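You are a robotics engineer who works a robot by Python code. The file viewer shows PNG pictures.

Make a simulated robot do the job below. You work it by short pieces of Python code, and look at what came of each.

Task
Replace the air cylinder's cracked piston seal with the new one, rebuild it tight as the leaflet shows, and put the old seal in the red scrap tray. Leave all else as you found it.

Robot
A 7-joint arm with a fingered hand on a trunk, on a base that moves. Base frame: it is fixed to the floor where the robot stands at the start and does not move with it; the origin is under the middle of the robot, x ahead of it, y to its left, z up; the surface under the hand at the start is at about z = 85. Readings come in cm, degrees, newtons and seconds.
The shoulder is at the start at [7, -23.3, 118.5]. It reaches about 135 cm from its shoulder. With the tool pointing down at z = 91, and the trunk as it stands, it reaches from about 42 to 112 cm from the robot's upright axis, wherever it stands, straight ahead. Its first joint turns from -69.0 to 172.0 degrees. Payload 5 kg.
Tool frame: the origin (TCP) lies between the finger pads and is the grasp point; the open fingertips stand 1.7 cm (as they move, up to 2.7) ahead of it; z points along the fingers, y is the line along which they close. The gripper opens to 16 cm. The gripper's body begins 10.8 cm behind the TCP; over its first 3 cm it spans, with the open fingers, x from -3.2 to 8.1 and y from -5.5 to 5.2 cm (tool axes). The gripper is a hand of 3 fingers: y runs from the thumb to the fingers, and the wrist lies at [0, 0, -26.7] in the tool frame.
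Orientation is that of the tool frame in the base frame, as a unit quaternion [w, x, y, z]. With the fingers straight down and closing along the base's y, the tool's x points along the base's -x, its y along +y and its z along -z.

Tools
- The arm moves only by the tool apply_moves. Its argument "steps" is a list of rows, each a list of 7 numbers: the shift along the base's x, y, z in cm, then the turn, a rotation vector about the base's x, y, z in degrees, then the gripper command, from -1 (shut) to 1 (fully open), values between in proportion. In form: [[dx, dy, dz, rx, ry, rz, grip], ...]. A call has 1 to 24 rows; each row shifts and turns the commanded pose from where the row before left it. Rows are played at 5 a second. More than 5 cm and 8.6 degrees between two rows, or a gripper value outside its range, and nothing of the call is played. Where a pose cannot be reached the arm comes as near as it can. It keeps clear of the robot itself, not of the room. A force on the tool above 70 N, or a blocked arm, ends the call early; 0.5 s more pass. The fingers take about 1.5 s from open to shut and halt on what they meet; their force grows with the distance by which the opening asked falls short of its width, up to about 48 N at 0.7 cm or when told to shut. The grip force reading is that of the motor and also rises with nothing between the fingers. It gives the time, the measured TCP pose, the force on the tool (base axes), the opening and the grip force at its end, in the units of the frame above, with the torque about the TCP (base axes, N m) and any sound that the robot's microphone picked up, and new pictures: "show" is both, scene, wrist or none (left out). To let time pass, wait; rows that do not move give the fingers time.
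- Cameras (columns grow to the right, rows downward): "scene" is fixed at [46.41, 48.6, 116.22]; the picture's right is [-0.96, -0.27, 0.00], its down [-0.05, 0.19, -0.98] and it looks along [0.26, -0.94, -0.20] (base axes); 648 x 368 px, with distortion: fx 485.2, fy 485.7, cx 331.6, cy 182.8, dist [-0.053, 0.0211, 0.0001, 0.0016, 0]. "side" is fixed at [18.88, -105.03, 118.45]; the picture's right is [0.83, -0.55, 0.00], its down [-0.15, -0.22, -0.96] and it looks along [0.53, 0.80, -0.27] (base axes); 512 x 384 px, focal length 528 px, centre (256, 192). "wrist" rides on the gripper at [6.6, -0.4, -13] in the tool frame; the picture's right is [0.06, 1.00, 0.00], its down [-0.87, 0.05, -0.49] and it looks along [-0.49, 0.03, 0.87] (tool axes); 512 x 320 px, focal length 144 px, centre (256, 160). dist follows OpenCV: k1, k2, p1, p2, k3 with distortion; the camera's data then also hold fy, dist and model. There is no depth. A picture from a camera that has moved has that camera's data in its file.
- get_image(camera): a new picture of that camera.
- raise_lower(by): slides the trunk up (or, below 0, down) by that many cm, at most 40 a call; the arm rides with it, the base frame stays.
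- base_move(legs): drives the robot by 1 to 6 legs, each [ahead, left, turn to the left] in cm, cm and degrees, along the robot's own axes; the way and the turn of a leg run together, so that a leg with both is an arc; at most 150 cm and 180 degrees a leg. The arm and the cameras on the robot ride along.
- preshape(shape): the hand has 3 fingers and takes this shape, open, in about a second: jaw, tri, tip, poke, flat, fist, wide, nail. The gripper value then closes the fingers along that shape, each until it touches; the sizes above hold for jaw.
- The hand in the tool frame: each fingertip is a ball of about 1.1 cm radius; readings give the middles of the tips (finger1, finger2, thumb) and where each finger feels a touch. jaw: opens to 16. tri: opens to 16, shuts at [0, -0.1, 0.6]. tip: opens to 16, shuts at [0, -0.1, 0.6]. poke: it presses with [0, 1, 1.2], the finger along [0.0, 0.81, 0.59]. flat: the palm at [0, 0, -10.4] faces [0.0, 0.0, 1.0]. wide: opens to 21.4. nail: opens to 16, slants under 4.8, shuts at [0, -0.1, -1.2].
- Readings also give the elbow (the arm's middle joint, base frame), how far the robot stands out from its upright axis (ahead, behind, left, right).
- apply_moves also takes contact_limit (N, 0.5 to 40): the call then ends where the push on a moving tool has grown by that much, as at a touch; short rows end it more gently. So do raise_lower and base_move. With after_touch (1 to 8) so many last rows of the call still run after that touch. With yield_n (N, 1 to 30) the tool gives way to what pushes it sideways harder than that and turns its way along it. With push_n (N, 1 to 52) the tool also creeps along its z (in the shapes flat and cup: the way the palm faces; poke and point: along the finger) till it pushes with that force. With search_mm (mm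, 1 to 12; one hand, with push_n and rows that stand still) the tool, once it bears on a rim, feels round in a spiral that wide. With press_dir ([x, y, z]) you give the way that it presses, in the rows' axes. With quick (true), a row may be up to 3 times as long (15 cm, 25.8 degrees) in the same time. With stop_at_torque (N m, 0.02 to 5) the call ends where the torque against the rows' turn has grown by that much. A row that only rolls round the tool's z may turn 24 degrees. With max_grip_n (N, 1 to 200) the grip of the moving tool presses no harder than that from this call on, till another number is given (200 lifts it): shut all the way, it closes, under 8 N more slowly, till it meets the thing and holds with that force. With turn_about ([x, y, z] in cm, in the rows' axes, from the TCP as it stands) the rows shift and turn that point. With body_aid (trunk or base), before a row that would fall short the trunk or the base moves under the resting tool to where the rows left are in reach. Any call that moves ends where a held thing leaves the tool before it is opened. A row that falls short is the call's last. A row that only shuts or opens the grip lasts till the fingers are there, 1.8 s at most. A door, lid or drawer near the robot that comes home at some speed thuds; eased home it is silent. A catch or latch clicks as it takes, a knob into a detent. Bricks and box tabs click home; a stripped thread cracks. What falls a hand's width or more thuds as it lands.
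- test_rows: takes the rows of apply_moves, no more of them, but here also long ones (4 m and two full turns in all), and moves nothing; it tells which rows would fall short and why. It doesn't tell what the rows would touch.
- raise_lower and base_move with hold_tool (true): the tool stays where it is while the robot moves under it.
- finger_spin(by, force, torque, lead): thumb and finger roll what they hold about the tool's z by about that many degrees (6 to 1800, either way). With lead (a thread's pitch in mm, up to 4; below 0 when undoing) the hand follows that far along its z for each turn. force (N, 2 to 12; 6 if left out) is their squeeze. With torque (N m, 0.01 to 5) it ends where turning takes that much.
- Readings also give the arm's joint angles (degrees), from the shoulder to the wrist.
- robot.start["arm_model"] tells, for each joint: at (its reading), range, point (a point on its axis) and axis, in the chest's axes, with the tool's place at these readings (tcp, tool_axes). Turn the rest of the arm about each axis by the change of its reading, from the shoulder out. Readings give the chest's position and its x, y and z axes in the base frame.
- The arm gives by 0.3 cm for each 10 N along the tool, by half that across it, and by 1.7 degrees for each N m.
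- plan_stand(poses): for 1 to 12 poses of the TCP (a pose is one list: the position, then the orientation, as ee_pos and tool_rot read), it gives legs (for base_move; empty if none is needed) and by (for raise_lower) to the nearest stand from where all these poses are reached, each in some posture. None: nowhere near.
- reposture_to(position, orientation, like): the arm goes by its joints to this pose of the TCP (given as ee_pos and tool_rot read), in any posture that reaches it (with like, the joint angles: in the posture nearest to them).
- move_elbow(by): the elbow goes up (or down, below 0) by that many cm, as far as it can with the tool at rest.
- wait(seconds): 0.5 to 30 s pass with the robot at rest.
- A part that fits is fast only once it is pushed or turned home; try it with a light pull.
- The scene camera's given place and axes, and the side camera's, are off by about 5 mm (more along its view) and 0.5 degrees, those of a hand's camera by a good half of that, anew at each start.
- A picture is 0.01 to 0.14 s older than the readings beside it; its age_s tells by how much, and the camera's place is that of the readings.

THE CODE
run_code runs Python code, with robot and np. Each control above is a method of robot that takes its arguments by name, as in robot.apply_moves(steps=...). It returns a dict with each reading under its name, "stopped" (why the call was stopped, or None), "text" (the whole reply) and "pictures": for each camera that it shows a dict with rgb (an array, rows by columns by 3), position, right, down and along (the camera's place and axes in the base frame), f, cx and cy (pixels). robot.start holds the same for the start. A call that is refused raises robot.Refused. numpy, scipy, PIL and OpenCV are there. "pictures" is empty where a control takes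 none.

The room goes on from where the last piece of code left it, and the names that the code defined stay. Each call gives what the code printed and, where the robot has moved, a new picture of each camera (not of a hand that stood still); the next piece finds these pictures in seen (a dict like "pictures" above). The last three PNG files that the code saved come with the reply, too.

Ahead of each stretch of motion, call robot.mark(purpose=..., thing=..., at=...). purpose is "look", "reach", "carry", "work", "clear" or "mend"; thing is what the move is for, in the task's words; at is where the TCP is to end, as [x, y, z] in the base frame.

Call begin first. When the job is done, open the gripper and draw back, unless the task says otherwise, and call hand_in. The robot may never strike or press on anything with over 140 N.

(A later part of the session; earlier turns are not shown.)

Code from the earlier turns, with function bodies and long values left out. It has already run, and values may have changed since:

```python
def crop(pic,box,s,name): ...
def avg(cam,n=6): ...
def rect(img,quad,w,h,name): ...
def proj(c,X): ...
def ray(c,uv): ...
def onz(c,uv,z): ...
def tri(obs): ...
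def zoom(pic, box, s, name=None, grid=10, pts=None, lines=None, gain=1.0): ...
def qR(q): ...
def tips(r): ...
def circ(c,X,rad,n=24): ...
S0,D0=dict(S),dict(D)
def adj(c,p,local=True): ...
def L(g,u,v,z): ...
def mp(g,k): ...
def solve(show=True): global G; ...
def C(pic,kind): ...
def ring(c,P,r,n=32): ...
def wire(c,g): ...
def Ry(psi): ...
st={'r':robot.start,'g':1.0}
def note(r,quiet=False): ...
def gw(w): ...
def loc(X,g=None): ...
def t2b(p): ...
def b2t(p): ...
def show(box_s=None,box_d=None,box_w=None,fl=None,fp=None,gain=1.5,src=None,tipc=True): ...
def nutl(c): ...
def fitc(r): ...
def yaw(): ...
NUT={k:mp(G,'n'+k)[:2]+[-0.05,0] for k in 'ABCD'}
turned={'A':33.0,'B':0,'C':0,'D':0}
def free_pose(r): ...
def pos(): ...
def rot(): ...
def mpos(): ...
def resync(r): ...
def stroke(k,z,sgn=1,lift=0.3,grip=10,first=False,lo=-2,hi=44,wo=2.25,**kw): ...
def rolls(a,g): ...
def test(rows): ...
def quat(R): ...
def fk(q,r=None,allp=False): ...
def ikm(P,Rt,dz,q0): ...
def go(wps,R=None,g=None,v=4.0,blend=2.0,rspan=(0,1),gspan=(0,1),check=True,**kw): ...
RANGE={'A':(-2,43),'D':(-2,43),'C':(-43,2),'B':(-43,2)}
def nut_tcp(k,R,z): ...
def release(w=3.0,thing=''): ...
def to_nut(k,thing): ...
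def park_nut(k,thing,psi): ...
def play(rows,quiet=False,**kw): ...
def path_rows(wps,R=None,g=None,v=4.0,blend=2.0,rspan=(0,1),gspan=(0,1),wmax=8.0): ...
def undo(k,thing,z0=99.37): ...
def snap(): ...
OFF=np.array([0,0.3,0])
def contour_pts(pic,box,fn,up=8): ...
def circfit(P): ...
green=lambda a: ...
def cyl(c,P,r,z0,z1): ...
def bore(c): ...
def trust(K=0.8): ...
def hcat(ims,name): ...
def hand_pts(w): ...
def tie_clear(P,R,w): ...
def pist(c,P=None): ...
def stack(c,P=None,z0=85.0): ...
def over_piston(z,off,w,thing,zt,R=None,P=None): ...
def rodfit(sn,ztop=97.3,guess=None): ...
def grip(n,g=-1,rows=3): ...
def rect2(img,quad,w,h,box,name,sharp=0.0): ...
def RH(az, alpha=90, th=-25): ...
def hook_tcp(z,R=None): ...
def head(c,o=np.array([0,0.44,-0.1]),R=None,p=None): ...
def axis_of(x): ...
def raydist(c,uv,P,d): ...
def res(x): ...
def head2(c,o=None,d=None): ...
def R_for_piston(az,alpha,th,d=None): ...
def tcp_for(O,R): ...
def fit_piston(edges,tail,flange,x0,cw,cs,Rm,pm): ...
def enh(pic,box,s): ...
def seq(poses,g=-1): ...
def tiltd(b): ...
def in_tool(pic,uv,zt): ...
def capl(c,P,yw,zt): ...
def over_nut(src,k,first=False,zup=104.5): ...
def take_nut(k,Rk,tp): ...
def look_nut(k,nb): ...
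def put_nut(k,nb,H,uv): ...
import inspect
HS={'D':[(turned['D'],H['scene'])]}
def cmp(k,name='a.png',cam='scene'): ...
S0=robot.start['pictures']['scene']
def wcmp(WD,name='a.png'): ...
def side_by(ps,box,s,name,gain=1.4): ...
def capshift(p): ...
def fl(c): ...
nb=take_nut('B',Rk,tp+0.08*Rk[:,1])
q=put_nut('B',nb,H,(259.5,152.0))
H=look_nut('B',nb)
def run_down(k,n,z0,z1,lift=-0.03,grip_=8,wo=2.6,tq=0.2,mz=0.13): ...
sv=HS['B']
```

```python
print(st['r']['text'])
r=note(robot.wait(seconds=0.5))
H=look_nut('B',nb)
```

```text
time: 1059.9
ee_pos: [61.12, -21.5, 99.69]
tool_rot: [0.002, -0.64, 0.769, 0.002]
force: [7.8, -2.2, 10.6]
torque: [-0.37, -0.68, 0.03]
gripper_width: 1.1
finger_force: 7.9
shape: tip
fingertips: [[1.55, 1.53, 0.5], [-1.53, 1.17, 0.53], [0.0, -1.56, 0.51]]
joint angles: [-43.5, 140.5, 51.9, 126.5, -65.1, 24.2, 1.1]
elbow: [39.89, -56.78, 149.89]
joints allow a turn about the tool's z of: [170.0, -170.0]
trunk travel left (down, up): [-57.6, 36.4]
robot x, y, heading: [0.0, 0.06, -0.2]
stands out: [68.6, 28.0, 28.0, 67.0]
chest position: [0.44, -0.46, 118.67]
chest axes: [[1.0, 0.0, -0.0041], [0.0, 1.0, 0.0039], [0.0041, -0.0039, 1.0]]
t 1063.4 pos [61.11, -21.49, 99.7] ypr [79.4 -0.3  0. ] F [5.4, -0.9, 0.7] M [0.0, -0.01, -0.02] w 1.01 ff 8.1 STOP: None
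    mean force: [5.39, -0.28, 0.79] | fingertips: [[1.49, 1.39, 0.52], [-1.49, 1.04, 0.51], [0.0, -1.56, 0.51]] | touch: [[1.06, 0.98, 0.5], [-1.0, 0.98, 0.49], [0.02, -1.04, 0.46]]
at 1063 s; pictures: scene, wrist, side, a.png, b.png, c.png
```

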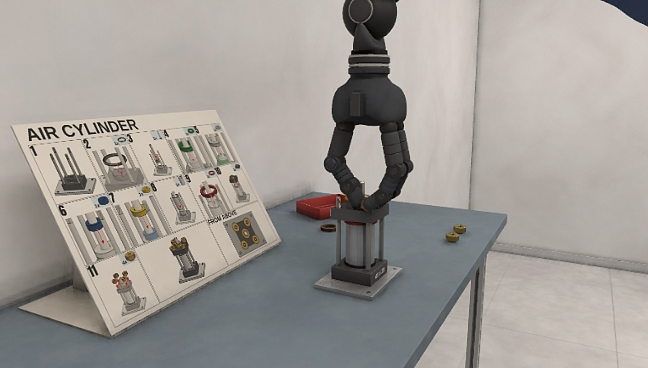

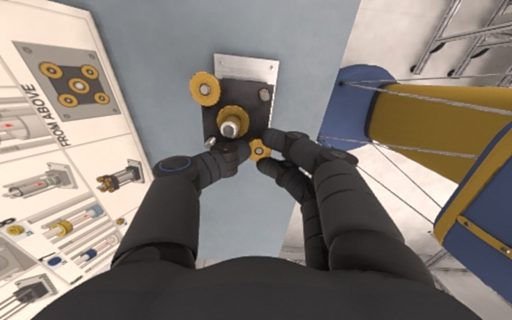

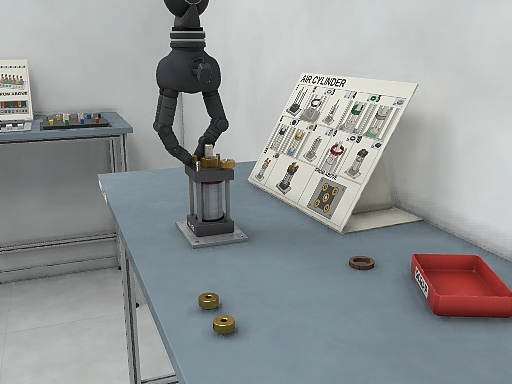

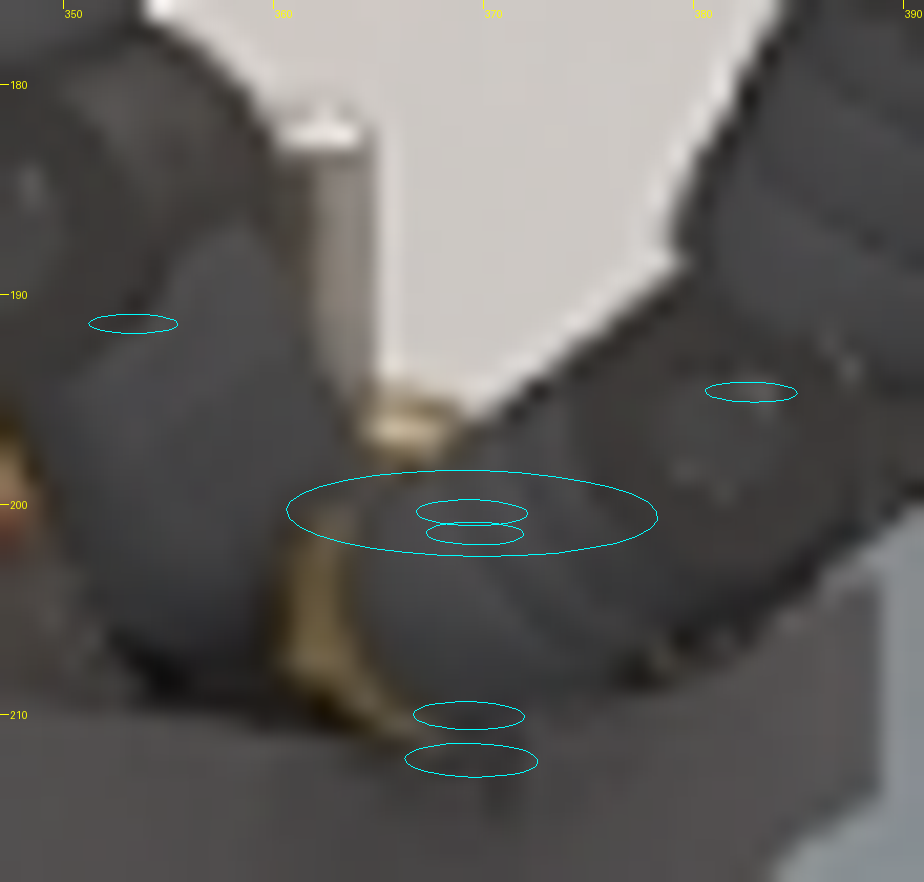

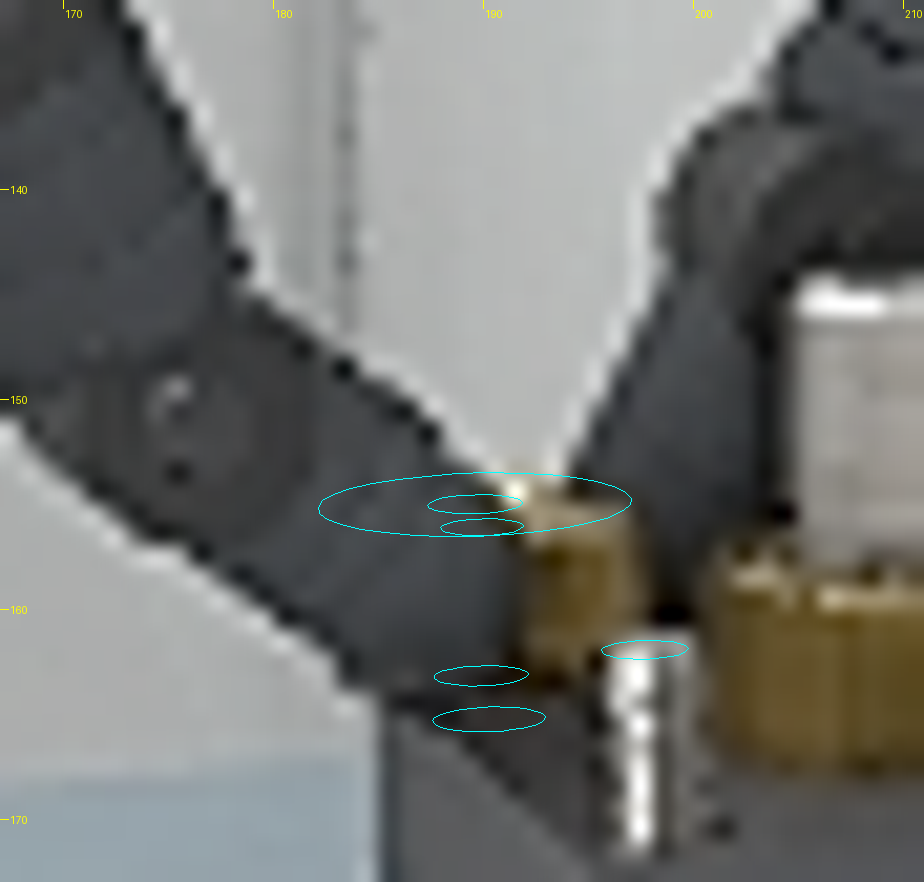

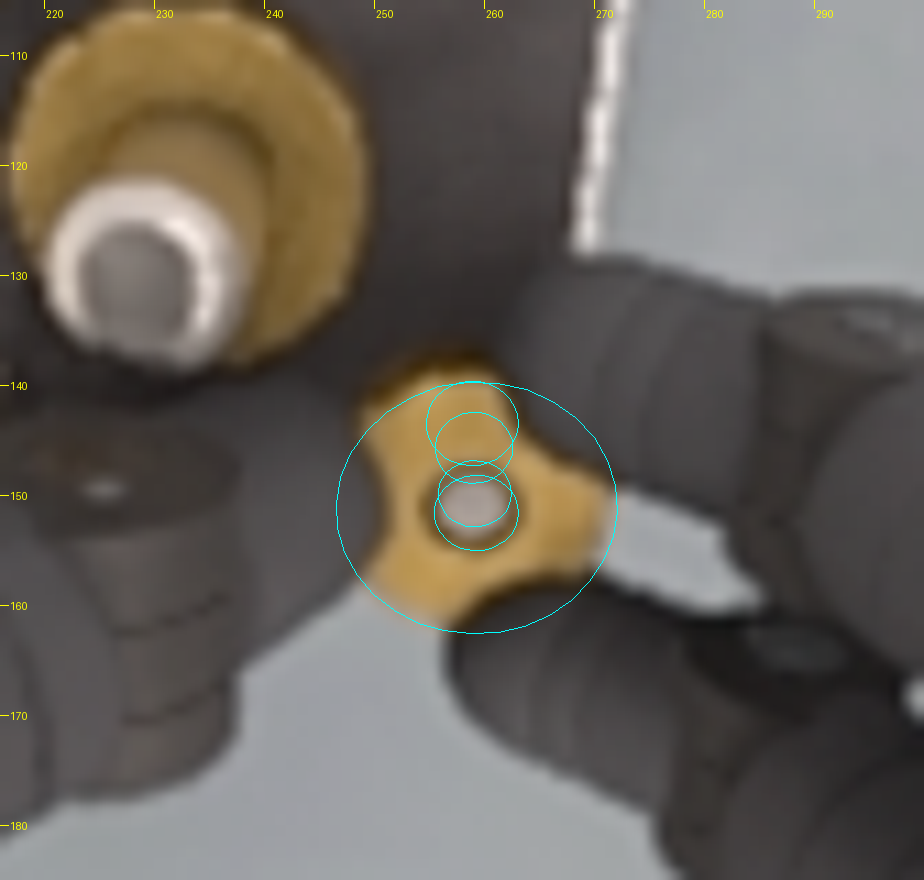

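```python
def loosen(wo=2.6):
    return play([[0,0,0,0,0,0,gw(wo)]],quiet=True)
r=run_down('B',7,99.62,99.58,lift=-0.02,grip_=7)
f=r['fingertips']
if min(f[0][1],f[1][1])>0.9: r=loosen()
HS['B'].append((turned['B'],avg('scene',6)))
sv=HS['B']; HS['B']=[(0,S0)]+sv[-3:]; cmp('B'); HS['B']=sv
print([capshift(p)[0] for t,p in HS['B']])
Dn=avg('side',6); side_by([robot.start['pictures']['side'],H['side'],Dn],(178,138,242,185),7,'b.png')
```

```text
B t 1068.2 turned -383 c [ 60.81 -21.55  99.62] yaw -43.0 F [3.0, -0.4, 1.7] Mz -0.01 w 1.32 ff 6.5 tz [0.52, 0.48, 0.4]  
      tips y 1.5 1.27 -1.63
B t 1073.3 turned -428 c [ 60.8  -21.56  99.58] yaw -43.0 F [0.8, 1.8, 1.9] Mz 0.04 w 1.53 ff 6.6 tz [0.71, 0.64, 0.53]  
      tips y 1.71 1.6 -2.05
B t 1077.0 turned -473 c [ 60.81 -21.54  99.59] yaw -43.0 F [1.5, -0.5, 0.3] Mz 0.01 w 1.4 ff 6.6 tz [0.46, 0.51, 0.46]  
      tips y 1.4 1.43 -1.73
B t 1080.9 turned -518 c [ 60.8  -21.54  99.58] yaw -43.0 F [5.5, 1.4, 0.9] Mz 0.04 w 1.4 ff 6.9 tz [0.54, 0.49, 0.35]  
      tips y 1.58 1.48 -1.73
B t 1085.6 turned -562 c [ 60.8  -21.55  99.57] yaw -42.9 F [1.9, 1.2, 0.8] Mz 0.05 w 1.57 ff 7.0 tz [0.72, 0.55, 0.44]  
      tips y 1.74 1.7 -1.99
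B t 1089.7 turned -607 c [ 60.81 -21.54  99.58] yaw -43.0 F [0.3, 0.4, 0.5] Mz 0.05 w 1.53 ff 6.5 tz [0.52, 0.6, 0.48]  
      tips y 1.8 1.7 -1.99
B t 1093.3 turned -653 c [ 60.78 -21.57  99.56] yaw -43.0 F [2.8, -3.2, 2.1] Mz 0.07 w 1.45 ff 6.6 tz [0.64, 0.62, 0.54]  
      tips y 1.81 1.77 -1.99
[[array([0.03, 0.52]), array([-0.3 , -0.45])], [array([0.04, 0.51]), array([-0.15, -0.36])], [array([0.04, 0.49]), array([-0.2 , -0.24])]]
at 1096 s; pictures: scene, wrist, side, a.png, b.png
```

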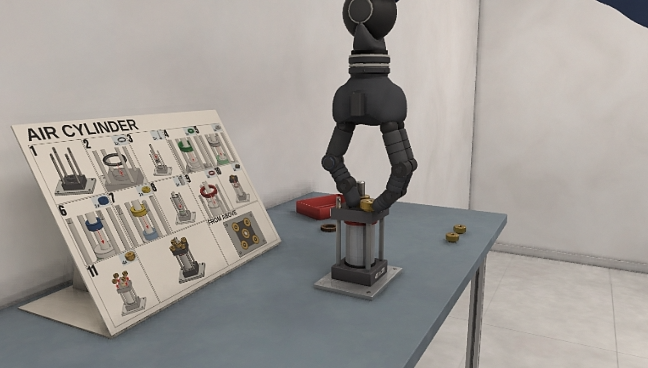

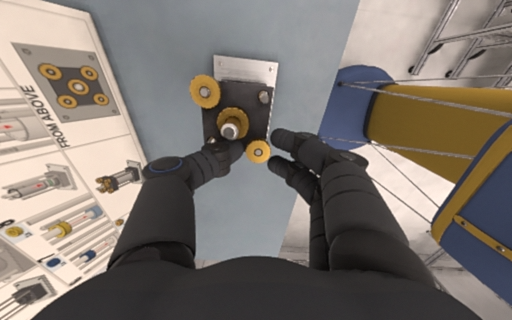

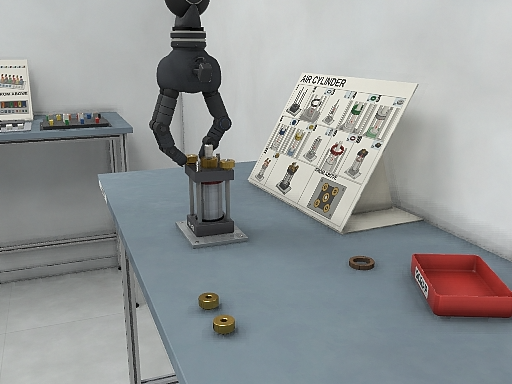

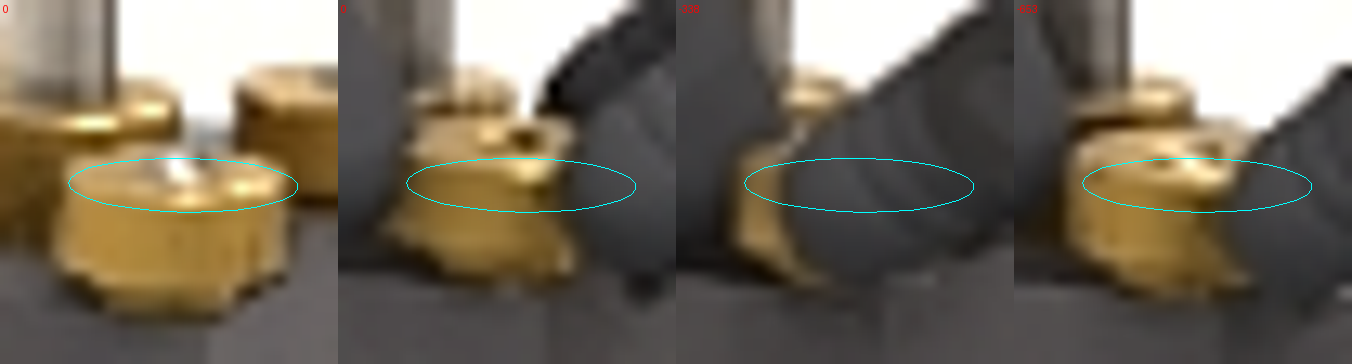

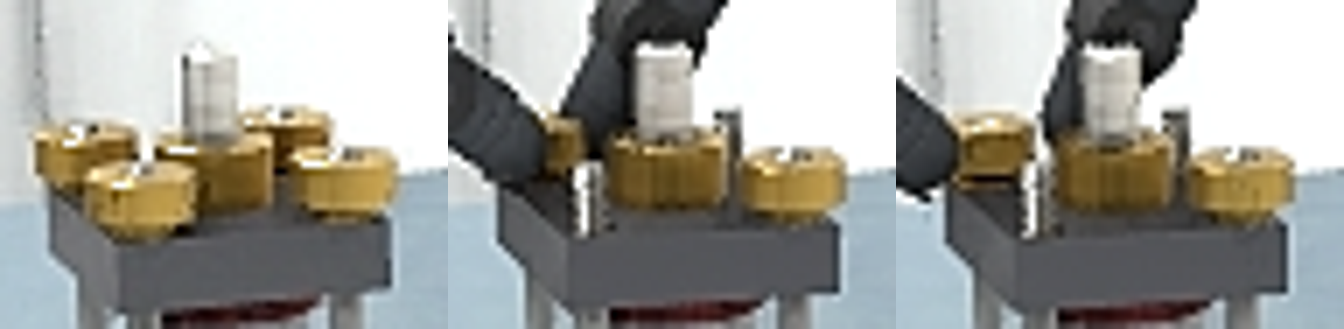

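```python
def batch(k,n,z0,z1,grip_=7,wo=2.6,**kw):
    r=run_down(k,n,z0,z1,lift=-0.015,grip_=grip_,wo=wo,**kw)
    f=r['fingertips']
    if min(f[0][1],f[1][1])>0.9 and not r['stopped']: r=loosen(wo)
    HS[k].append((turned[k],avg('scene',6)))
    sv=HS[k]; HS[k]=[(0,S0)]+sv[-3:]; cmp(k); HS[k]=sv
    print([capshift(p)[0][1] for t,p in HS[k]])
    SD.append(avg('side',6)); side_by([robot.start['pictures']['side']]+SD[-2:],(178,138,242,185),7,'b.png')
    return r
SD=[Dn]
r=batch('B',8,99.56,99.50)
```

```text
B t 1099.5 turned -697 c [ 60.85 -21.57  99.53] yaw -43.0 F [-0.1, -3.2, 0.5] Mz 0.06 w 1.37 ff 7.2 tz [0.59, 0.56, 0.43]  
      tips y 1.63 1.59 -1.66
B t 1104.4 turned -742 c [ 60.81 -21.56  99.54] yaw -43.0 F [2.1, 0.6, 1.0] Mz 0.06 w 1.54 ff 7.0 tz [0.63, 0.62, 0.66]  
      tips y 1.74 1.69 -1.97
B t 1108.1 turned -787 c [ 60.79 -21.55  99.55] yaw -43.0 F [1.5, -0.6, 0.3] Mz 0.06 w 1.37 ff 6.8 tz [0.57, 0.64, 0.5]  
      tips y 1.74 1.57 -1.94
B t 1111.8 turned -813 c [ 60.69 -21.05  99.55] yaw -23.6 F [-0.2, 8.0, 0.1] Mz 0.1 w 1.64 ff 4.7 tz [0.61, None, 1.13] stopped in row 10: the torque grew by the amount asked; the commanded pose is now the measured one 
      tips y 2.28 1.53 -1.94
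[array([-0.3 , -0.45]), array([-0.15, -0.36]), array([-0.2 , -0.24]), array([-0.21, -0.45])]
at 1112 s; pictures: scene, wrist, side, a.png, b.png
```

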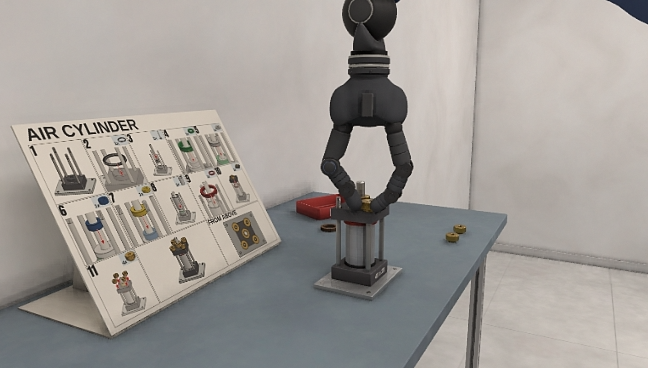

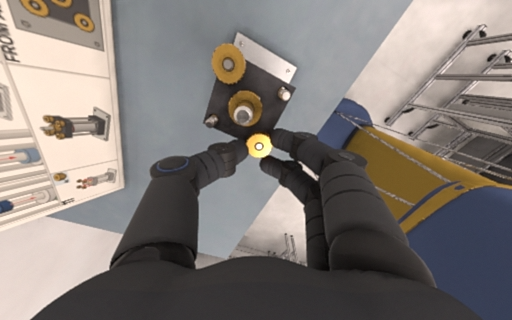

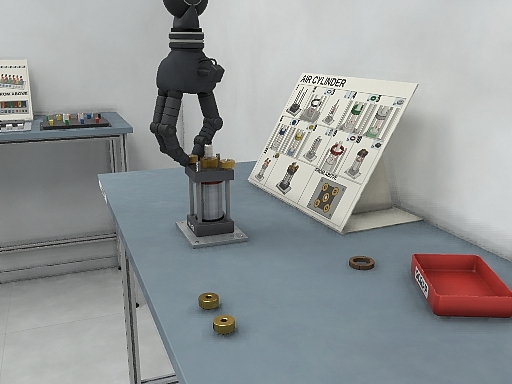

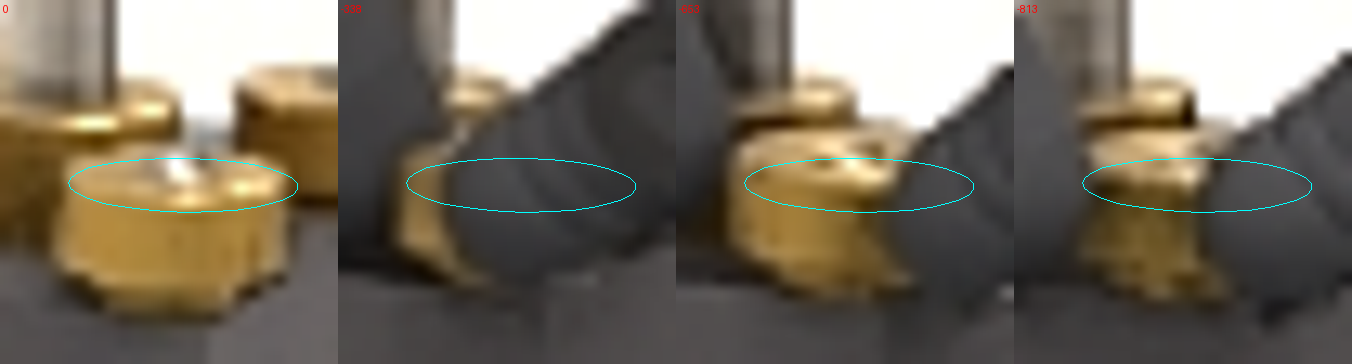

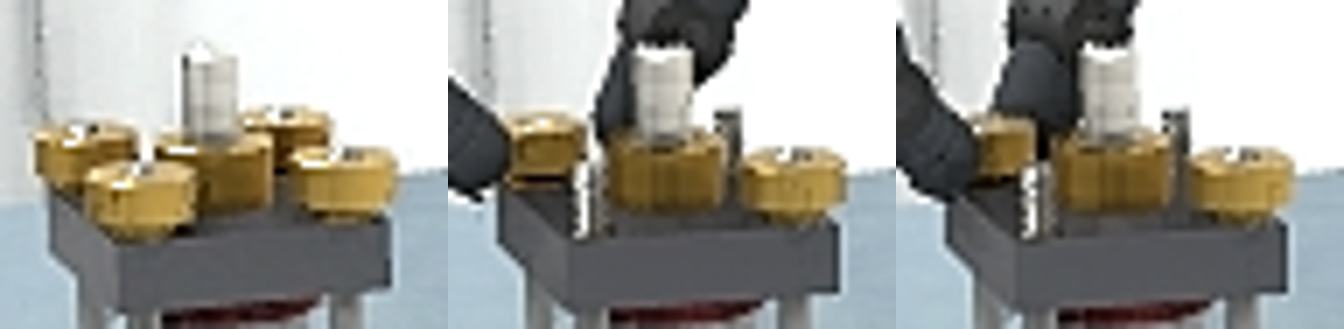

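```python
src=inspect.getsource(stroke).replace("np.clip(d[:2],-.1,.1)","np.clip(d[:2],-CL[0],CL[0])")
CL=[0.6]
exec(src)
r=loosen(); trust(0.9); print(t2b(OFF),r['force'])
r=run_down('B',1,99.54,99.54,lift=-0.01,grip_=8,tq=0.5); CL[0]=0.1
r=batch('B',5,99.53,99.50,grip_=8,tq=0.5,mz=0.2)
```

```text
[ 60.73 -20.93  99.51] [0.6, -0.4, 0.0]
B t 1117.0 turned -858 c [ 60.84 -21.61  99.49] yaw -43.0 F [3.9, 1.3, 0.4] Mz 0.0 w 1.44 ff 7.8 tz [0.5, 0.63, 0.42]  
      tips y 1.59 1.78 -1.75
B t 1121.1 turned -903 c [ 60.82 -21.54  99.57] yaw -43.1 F [3.8, 0.2, -0.1] Mz 0.05 w 1.56 ff 8.2 tz [0.57, 0.51, 0.45]  
      tips y 1.69 1.78 -1.98
B t 1125.5 turned -948 c [ 60.83 -21.6   99.49] yaw -43.0 F [1.9, 1.4, 0.9] Mz 0.03 w 1.43 ff 8.1 tz [0.6, 0.59, 0.56]  
      tips y 1.63 1.78 -1.88
B t 1129.8 turned -993 c [ 60.79 -21.51  99.48] yaw -42.8 F [3.3, 5.4, 1.2] Mz 0.1 w 2.06 ff 8.2 tz [None, 0.59, 0.4]  
      tips y 2.53 1.41 -2.07
B t 1133.8 turned -1038 c [ 60.83 -21.55  99.5 ] yaw -43.1 F [0.5, -1.6, 0.9] Mz 0.06 w 1.61 ff 7.9 tz [0.54, 0.61, 0.5]  
      tips y 1.76 1.73 -1.99
B t 1137.7 turned -1083 c [ 60.82 -21.57  99.49] yaw -43.0 F [0.5, -0.3, 0.2] Mz 0.04 w 1.67 ff 7.0 tz [0.65, 0.56, 0.41]  
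      tips y 1.68 1.73 -1.99
[array([-0.3 , -0.45]), array([-0.15, -0.36]), array([-0.2 , -0.24]), array([-0.21, -0.45]), array([-0.29, -0.12])]
at 1139 s; pictures: scene, wrist, side, a.png, b.png
```

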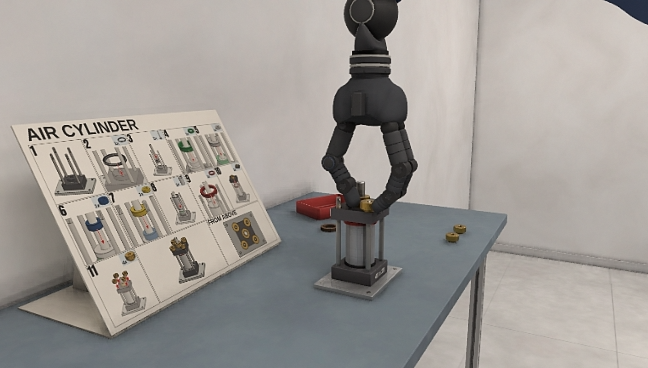

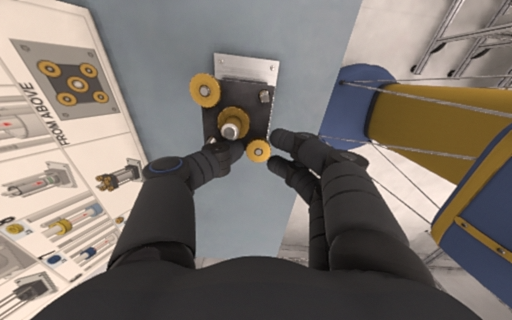

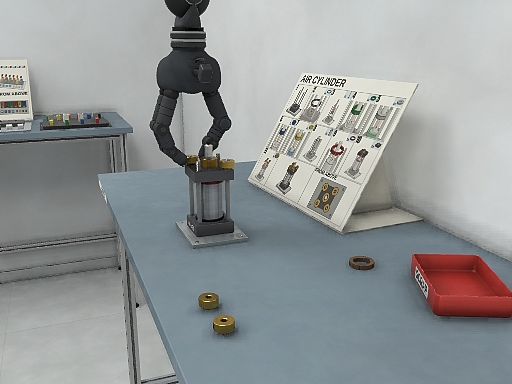

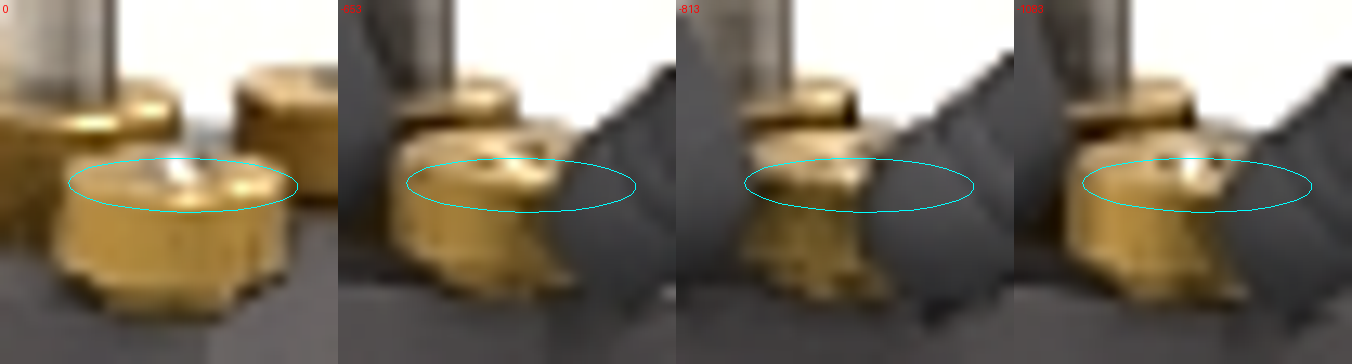

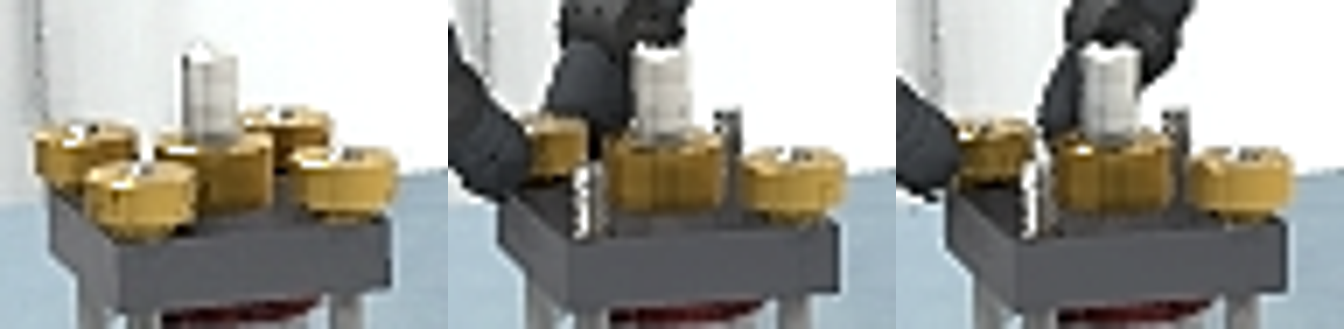

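```python
r=batch('B',8,99.48,99.42,grip_=8,tq=0.5,mz=0.2)
def prof(k,p,dx=-4):
    u=proj(C(S0,'s'),np.r_[NUT[k],98.9])[0].round().astype(int)
    return np.round(p['rgb'][u[1]-4:u[1]+14,u[0]+dx-1:u[0]+dx+2].astype(float).mean((1,2)))
for t,p in [(0,S0)]+HS['B'][-3:]: print(round(t),prof('B',p,-2))
```

```text
B t 1142.1 turned -1128 c [ 60.81 -21.54  99.47] yaw -43.1 F [1.9, -1.5, 0.2] Mz 0.05 w 1.47 ff 7.7 tz [0.66, 0.62, 0.53]  
      tips y 1.57 1.54 -1.98
B t 1145.8 turned -1173 c [ 60.8  -21.53  99.45] yaw -43.1 F [2.3, 1.1, -0.5] Mz 0.07 w 1.29 ff 8.0 tz [0.5, 0.51, 0.39]  
      tips y 1.52 1.54 -1.7
B t 1150.6 turned -1218 c [ 60.79 -21.56  99.46] yaw -42.8 F [3.7, 4.9, 0.1] Mz 0.04 w 1.98 ff 7.8 tz [None, 0.65, 0.44]  
      tips y 2.36 1.52 -1.99
B t 1155.3 turned -1263 c [ 60.83 -21.56  99.46] yaw -43.0 F [1.0, -0.5, -0.1] Mz 0.09 w 1.18 ff 7.1 tz [0.46, 0.59, 0.6]  
      tips y 1.41 1.53 -1.79
B t 1159.6 turned -1308 c [ 60.84 -21.6   99.44] yaw -43.1 F [-0.4, -0.2, 0.4] Mz 0.08 w 1.31 ff 5.6 tz [0.68, 0.6, 0.42]  
      tips y 1.43 1.68 -1.85
B t 1163.8 turned -1353 c [ 60.84 -21.59  99.42] yaw -43.0 F [-1.7, 1.0, -0.1] Mz 0.0 w 0.84 ff 7.4 tz [0.65, 0.67, 0.38]  
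      tips y 1.12 1.09 -1.71
B t 1168.0 turned -1398 c [ 60.84 -21.57  99.39] yaw -43.1 F [4.2, 1.2, 1.9] Mz 0.03 w 1.32 ff 7.8 tz [0.48, 0.47, 0.44]  
      tips y 1.38 1.44 -1.71
B t 1171.9 turned -1443 c [ 60.77 -21.56  99.39] yaw -43.0 F [0.9, 0.3, 0.3] Mz 0.01 w 1.26 ff 5.9 tz [0.4, 0.5, 0.36]  
      tips y 1.29 1.12 -1.76
[array([-0.3 , -0.45]), array([-0.15, -0.36]), array([-0.2 , -0.24]), array([-0.21, -0.45]), array([-0.29, -0.12]), array([-0.22, -0.04])]
0 [ 51. 111. 150. 126. 112. 112.  83.  85.  84.  84.  86.  90.  65.  48.  36.  51.  53.  58.]
-813 [134. 138. 113. 130.  65.  41.  44.  48.  52.  58.  61.  42.  45.  33.  37.  42.  45.  44.]
-1083 [118. 132. 124. 132.  94.  61.  60.  62.  66.  65.  69.  48.  43.  32.  41.  45.  50.  50.]
-1443 [ 68. 135. 126. 127. 106.  64.  65.  70.  71.  68.  71.  62.  43.  44.  39.  41.  46.  49.]
at 1173 s; pictures: scene, wrist, side, a.png, b.png
```

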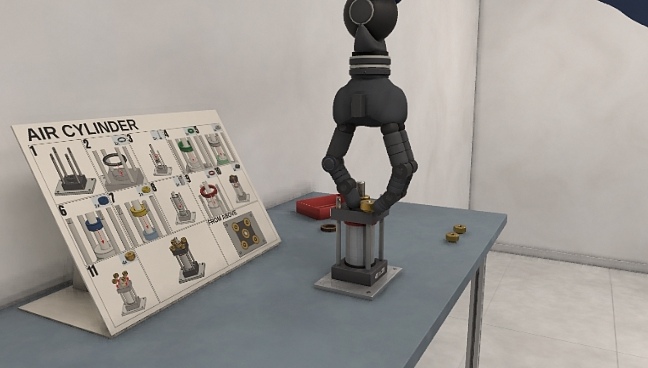

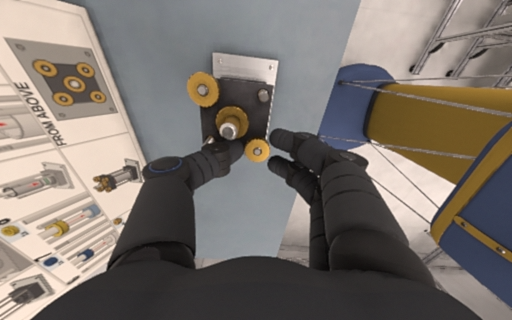

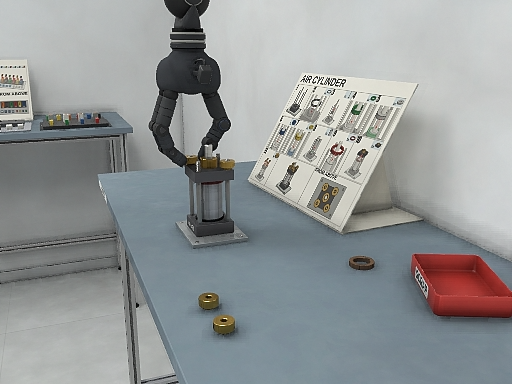

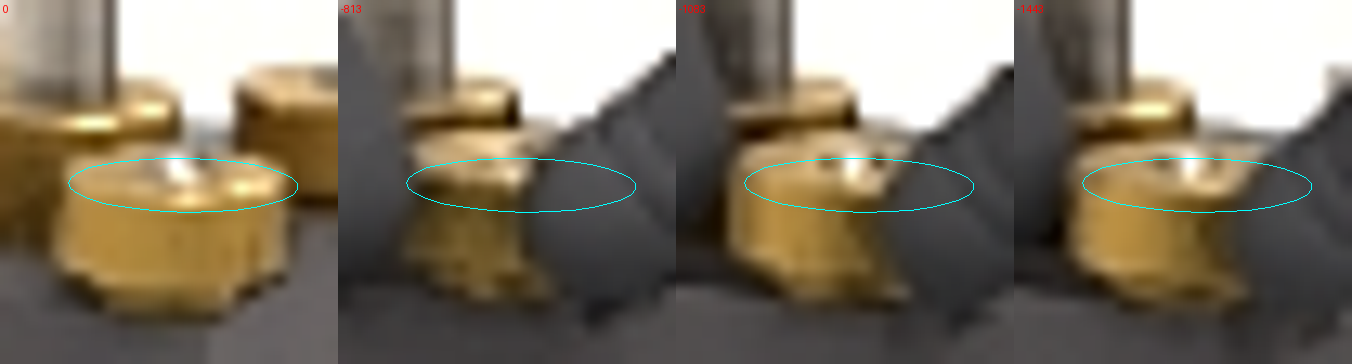

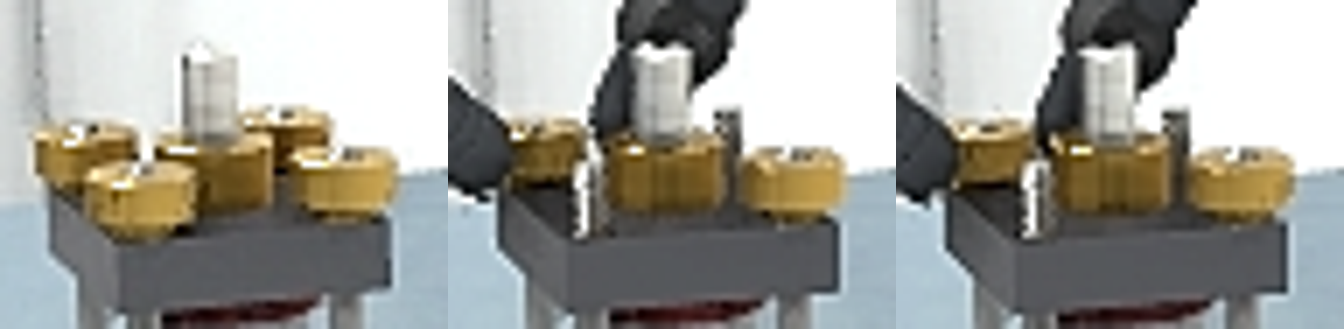

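```python
r=batch('B',7,99.41,99.38,grip_=10,tq=0.5,mz=0.2)
for t,p in [(0,S0)]+HS['B'][-3:]: print(round(t),prof('B',p,-2))
```

```text
B t 1175.8 turned -1488 c [ 60.81 -21.5   99.39] yaw -43.0 F [5.0, 1.9, 0.8] Mz 0.05 w 1.61 ff 9.6 tz [0.54, 0.52, 0.53]  
      tips y 1.9 1.56 -1.96
B t 1180.2 turned -1533 c [ 60.82 -21.54  99.43] yaw -43.0 F [4.9, 0.8, 0.6] Mz 0.05 w 1.64 ff 10.2 tz [0.59, 0.52, 0.56]  
      tips y 1.78 1.7 -1.96
B t 1184.7 turned -1578 c [ 60.82 -21.54  99.43] yaw -42.9 F [4.9, 1.9, 0.5] Mz 0.05 w 1.49 ff 9.9 tz [0.52, 0.49, 0.34]  
      tips y 1.64 1.55 -1.81
B t 1189.4 turned -1623 c [ 60.79 -21.57  99.38] yaw -43.1 F [5.0, -0.3, 1.1] Mz 0.0 w 0.92 ff 9.9 tz [0.49, 0.61, 0.44]  
      tips y 1.11 1.11 -1.7
B t 1190.6 turned -1667 c [ 60.78 -21.67  99.39] yaw -41.9 F [0.5, 0.3, 0.3] Mz 0.01 w 2.77 ff 0.0 tz [] stopped in row 1: the torque grew by the amount asked; the commanded pose is now the measured one 
      tips y 2.21 2.44 -2.53
[array([-0.3 , -0.45]), array([-0.15, -0.36]), array([-0.2 , -0.24]), array([-0.21, -0.45]), array([-0.29, -0.12]), array([-0.22, -0.04]), array([-0.13, -0.07])]
0 [ 51. 111. 150. 126. 112. 112.  83.  85.  84.  84.  86.  90.  65.  48.  36.  51.  53.  58.]
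-1083 [118. 132. 124. 132.  94.  61.  60.  62.  66.  65.  69.  48.  43.  32.  41.  45.  50.  50.]
-1443 [ 68. 135. 126. 127. 106.  64.  65.  70.  71.  68.  71.  62.  43.  44.  39.  41.  46.  49.]
-1667 [ 43. 137. 123. 115. 135.  65.  61.  64.  66.  66.  65.  67.  41.  44.  35.  40.  45.  49.]
at 1191 s; pictures: scene, wrist, side, a.png, b.png
```

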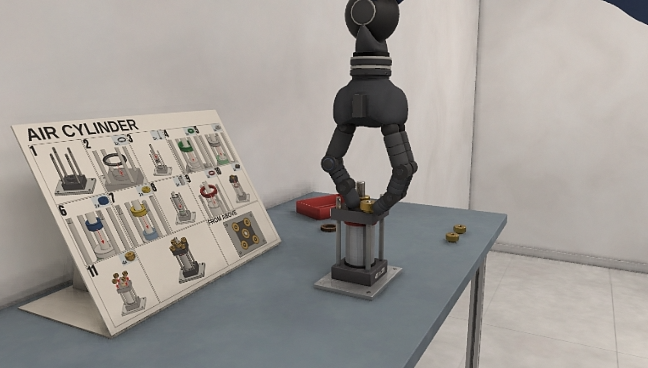

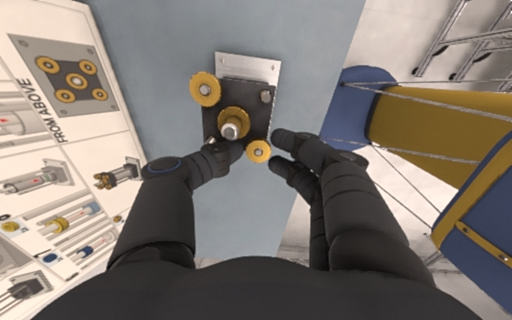

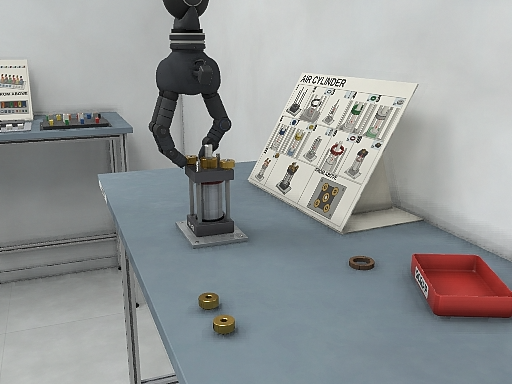

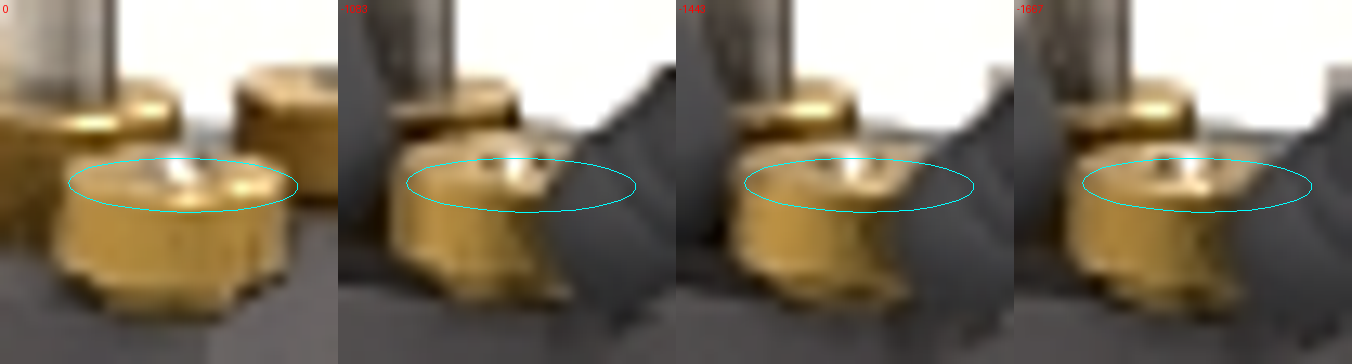

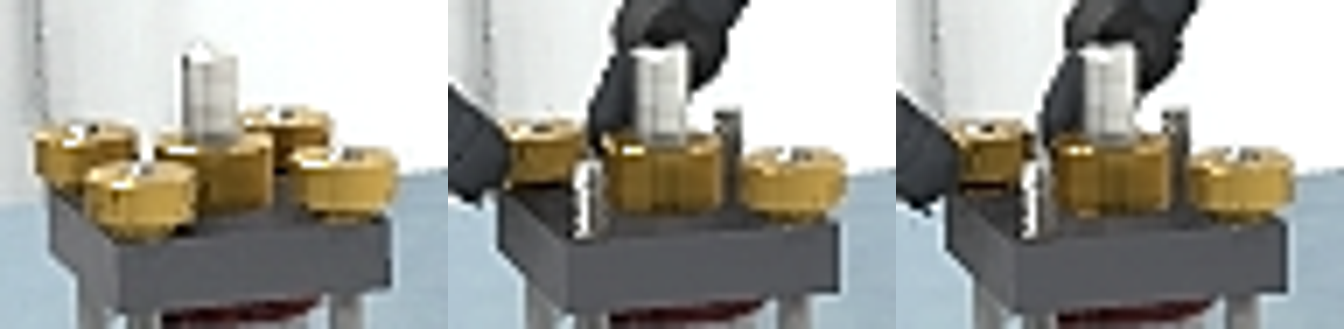

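```python
D0_=robot.start['pictures']['side']
turned['B']+=44
def edge(p,cols,rows,ch=2):
    a=p['rgb'][rows[0]:rows[1],cols[0]:cols[1],ch].astype(float).mean(1)
    return a
for nm,cols,rows in (('B',(192,196),(151,161)),('D',(229,233),(155,165))):
    print(nm)
    for p in [D0_,D0]+SD: print(np.round(edge(p,cols,rows)))
side_by([D0_,SD[-1]],(180,148,204,172),24,'a.png',1.2)
side_by([S0,HS['B'][-1][1]],(357,194,381,218),24,'b.png',1.4)
```

```text
B
[166. 165. 165. 166. 139.  98. 102.  22.  26.  21.]
[166. 167. 166. 168. 141.  97. 100.  26.  28.  24.]
[169. 169. 169. 118. 104.  93.  12.  25.  26.  27.]
[54. 51. 34. 46. 91. 78. 26. 27. 30. 30.]
[170. 169. 168. 162.  99. 106.  37.  24.  30.  26.]
[169. 169. 165. 169. 102.  88.  82.  20.  30.  30.]
[169. 170. 168. 173. 106.  96.  82.  21.  29.  28.]
D
[184. 183. 184. 184. 104.  91.  94.  54.  56.  55.]
[185. 184. 184. 186. 104.  93.  94.  55.  55.  55.]
[187. 187. 186. 194. 120.  81.  93.  52.  54.  53.]
[187. 186. 185. 192. 120.  80.  96.  54.  54.  46.]
[187. 187. 186. 195. 104.  78.  91.  56.  54.  53.]
[187. 187. 186. 194. 120.  80.  90.  54.  54.  51.]
[187. 187. 186. 194. 120.  80.  89.  60.  54.  54.]
at 1191 s; pictures: a.png, b.png
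```

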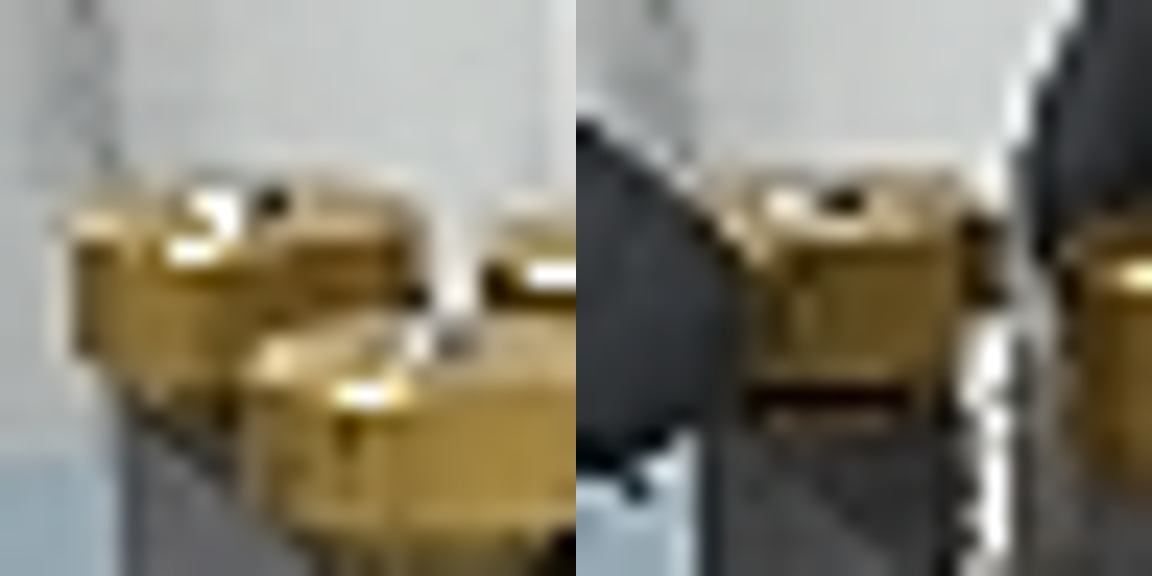

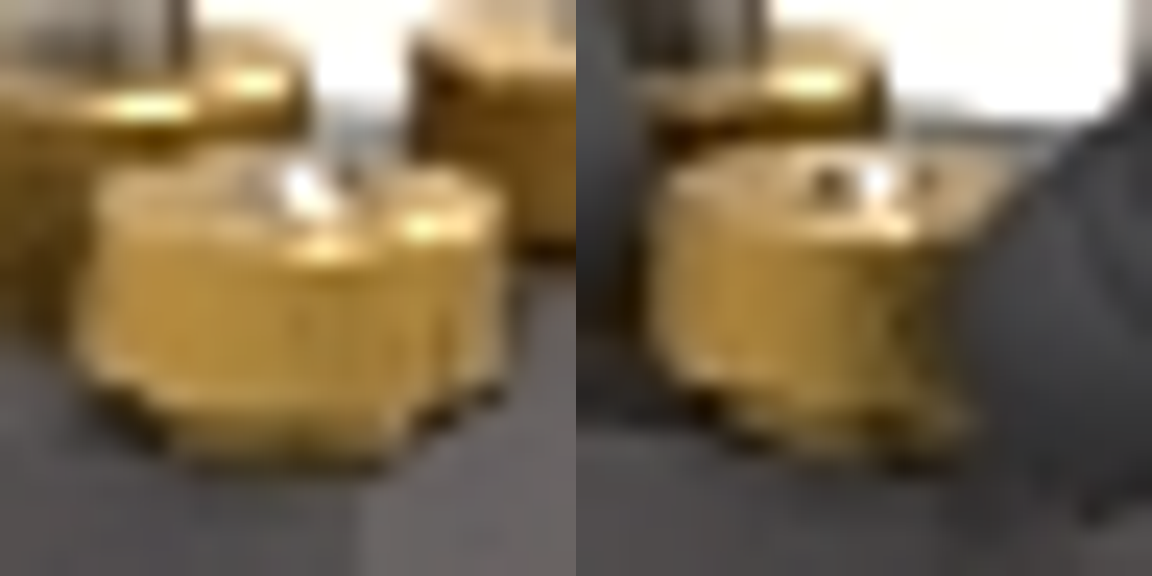

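```python
NUT['B']=np.array(NUT['B'],float)+[0.07,0.0]
trust(0.9); st['g']=gw(2.6); CL[0]=0.2
r=batch('B',7,99.40,99.38,grip_=10,tq=None,mz=0.2); CL[0]=0.1
for t,p in [(0,S0)]+HS['B'][-3:]: print(round(t),prof('B',p,-2))
for p in [D0]+SD[-2:]: print(np.round(edge(p,(192,196),(151,161))))
```

```text
B t 1194.3 turned -1668 c [ 61.02 -21.43  99.4 ] yaw -42.9 F [6.4, 7.7, 0.4] Mz 0.04 w 1.33 ff 9.9 tz [0.47, 0.41, 0.44]  
      tips y 2.43 0.73 -1.42
[array([-0.3 , -0.45]), array([-0.15, -0.36]), array([-0.2 , -0.24]), array([-0.21, -0.45]), array([-0.29, -0.12]), array([-0.22, -0.04]), array([-0.13, -0.07]), array([-0.17, -0.18])]
0 [ 51. 109. 113. 102. 115. 101.  86.  87.  88.  86.  87.  91.  66.  52.  38.  49.  53.  57.]
-1443 [ 65. 125.  89. 108. 100.  74.  74.  76.  77.  76.  78.  61.  53.  41.  40.  43.  47.  50.]
-1667 [ 41. 135.  93.  92. 126.  72.  72.  72.  71.  72.  73.  75.  52.  52.  37.  40.  45.  50.]
-1668 [49. 51. 49. 48. 48. 47. 42. 41. 40. 39. 36. 32. 39. 41. 30. 35. 39. 41.]
[166. 167. 166. 168. 141.  97. 100.  26.  28.  24.]
[169. 170. 168. 173. 106.  96.  82.  21.  29.  28.]
[120. 109. 117.  84.  40.  57.  54.  30.  28.  25.]
at 1194 s; pictures: scene, wrist, side, a.png, b.png
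```

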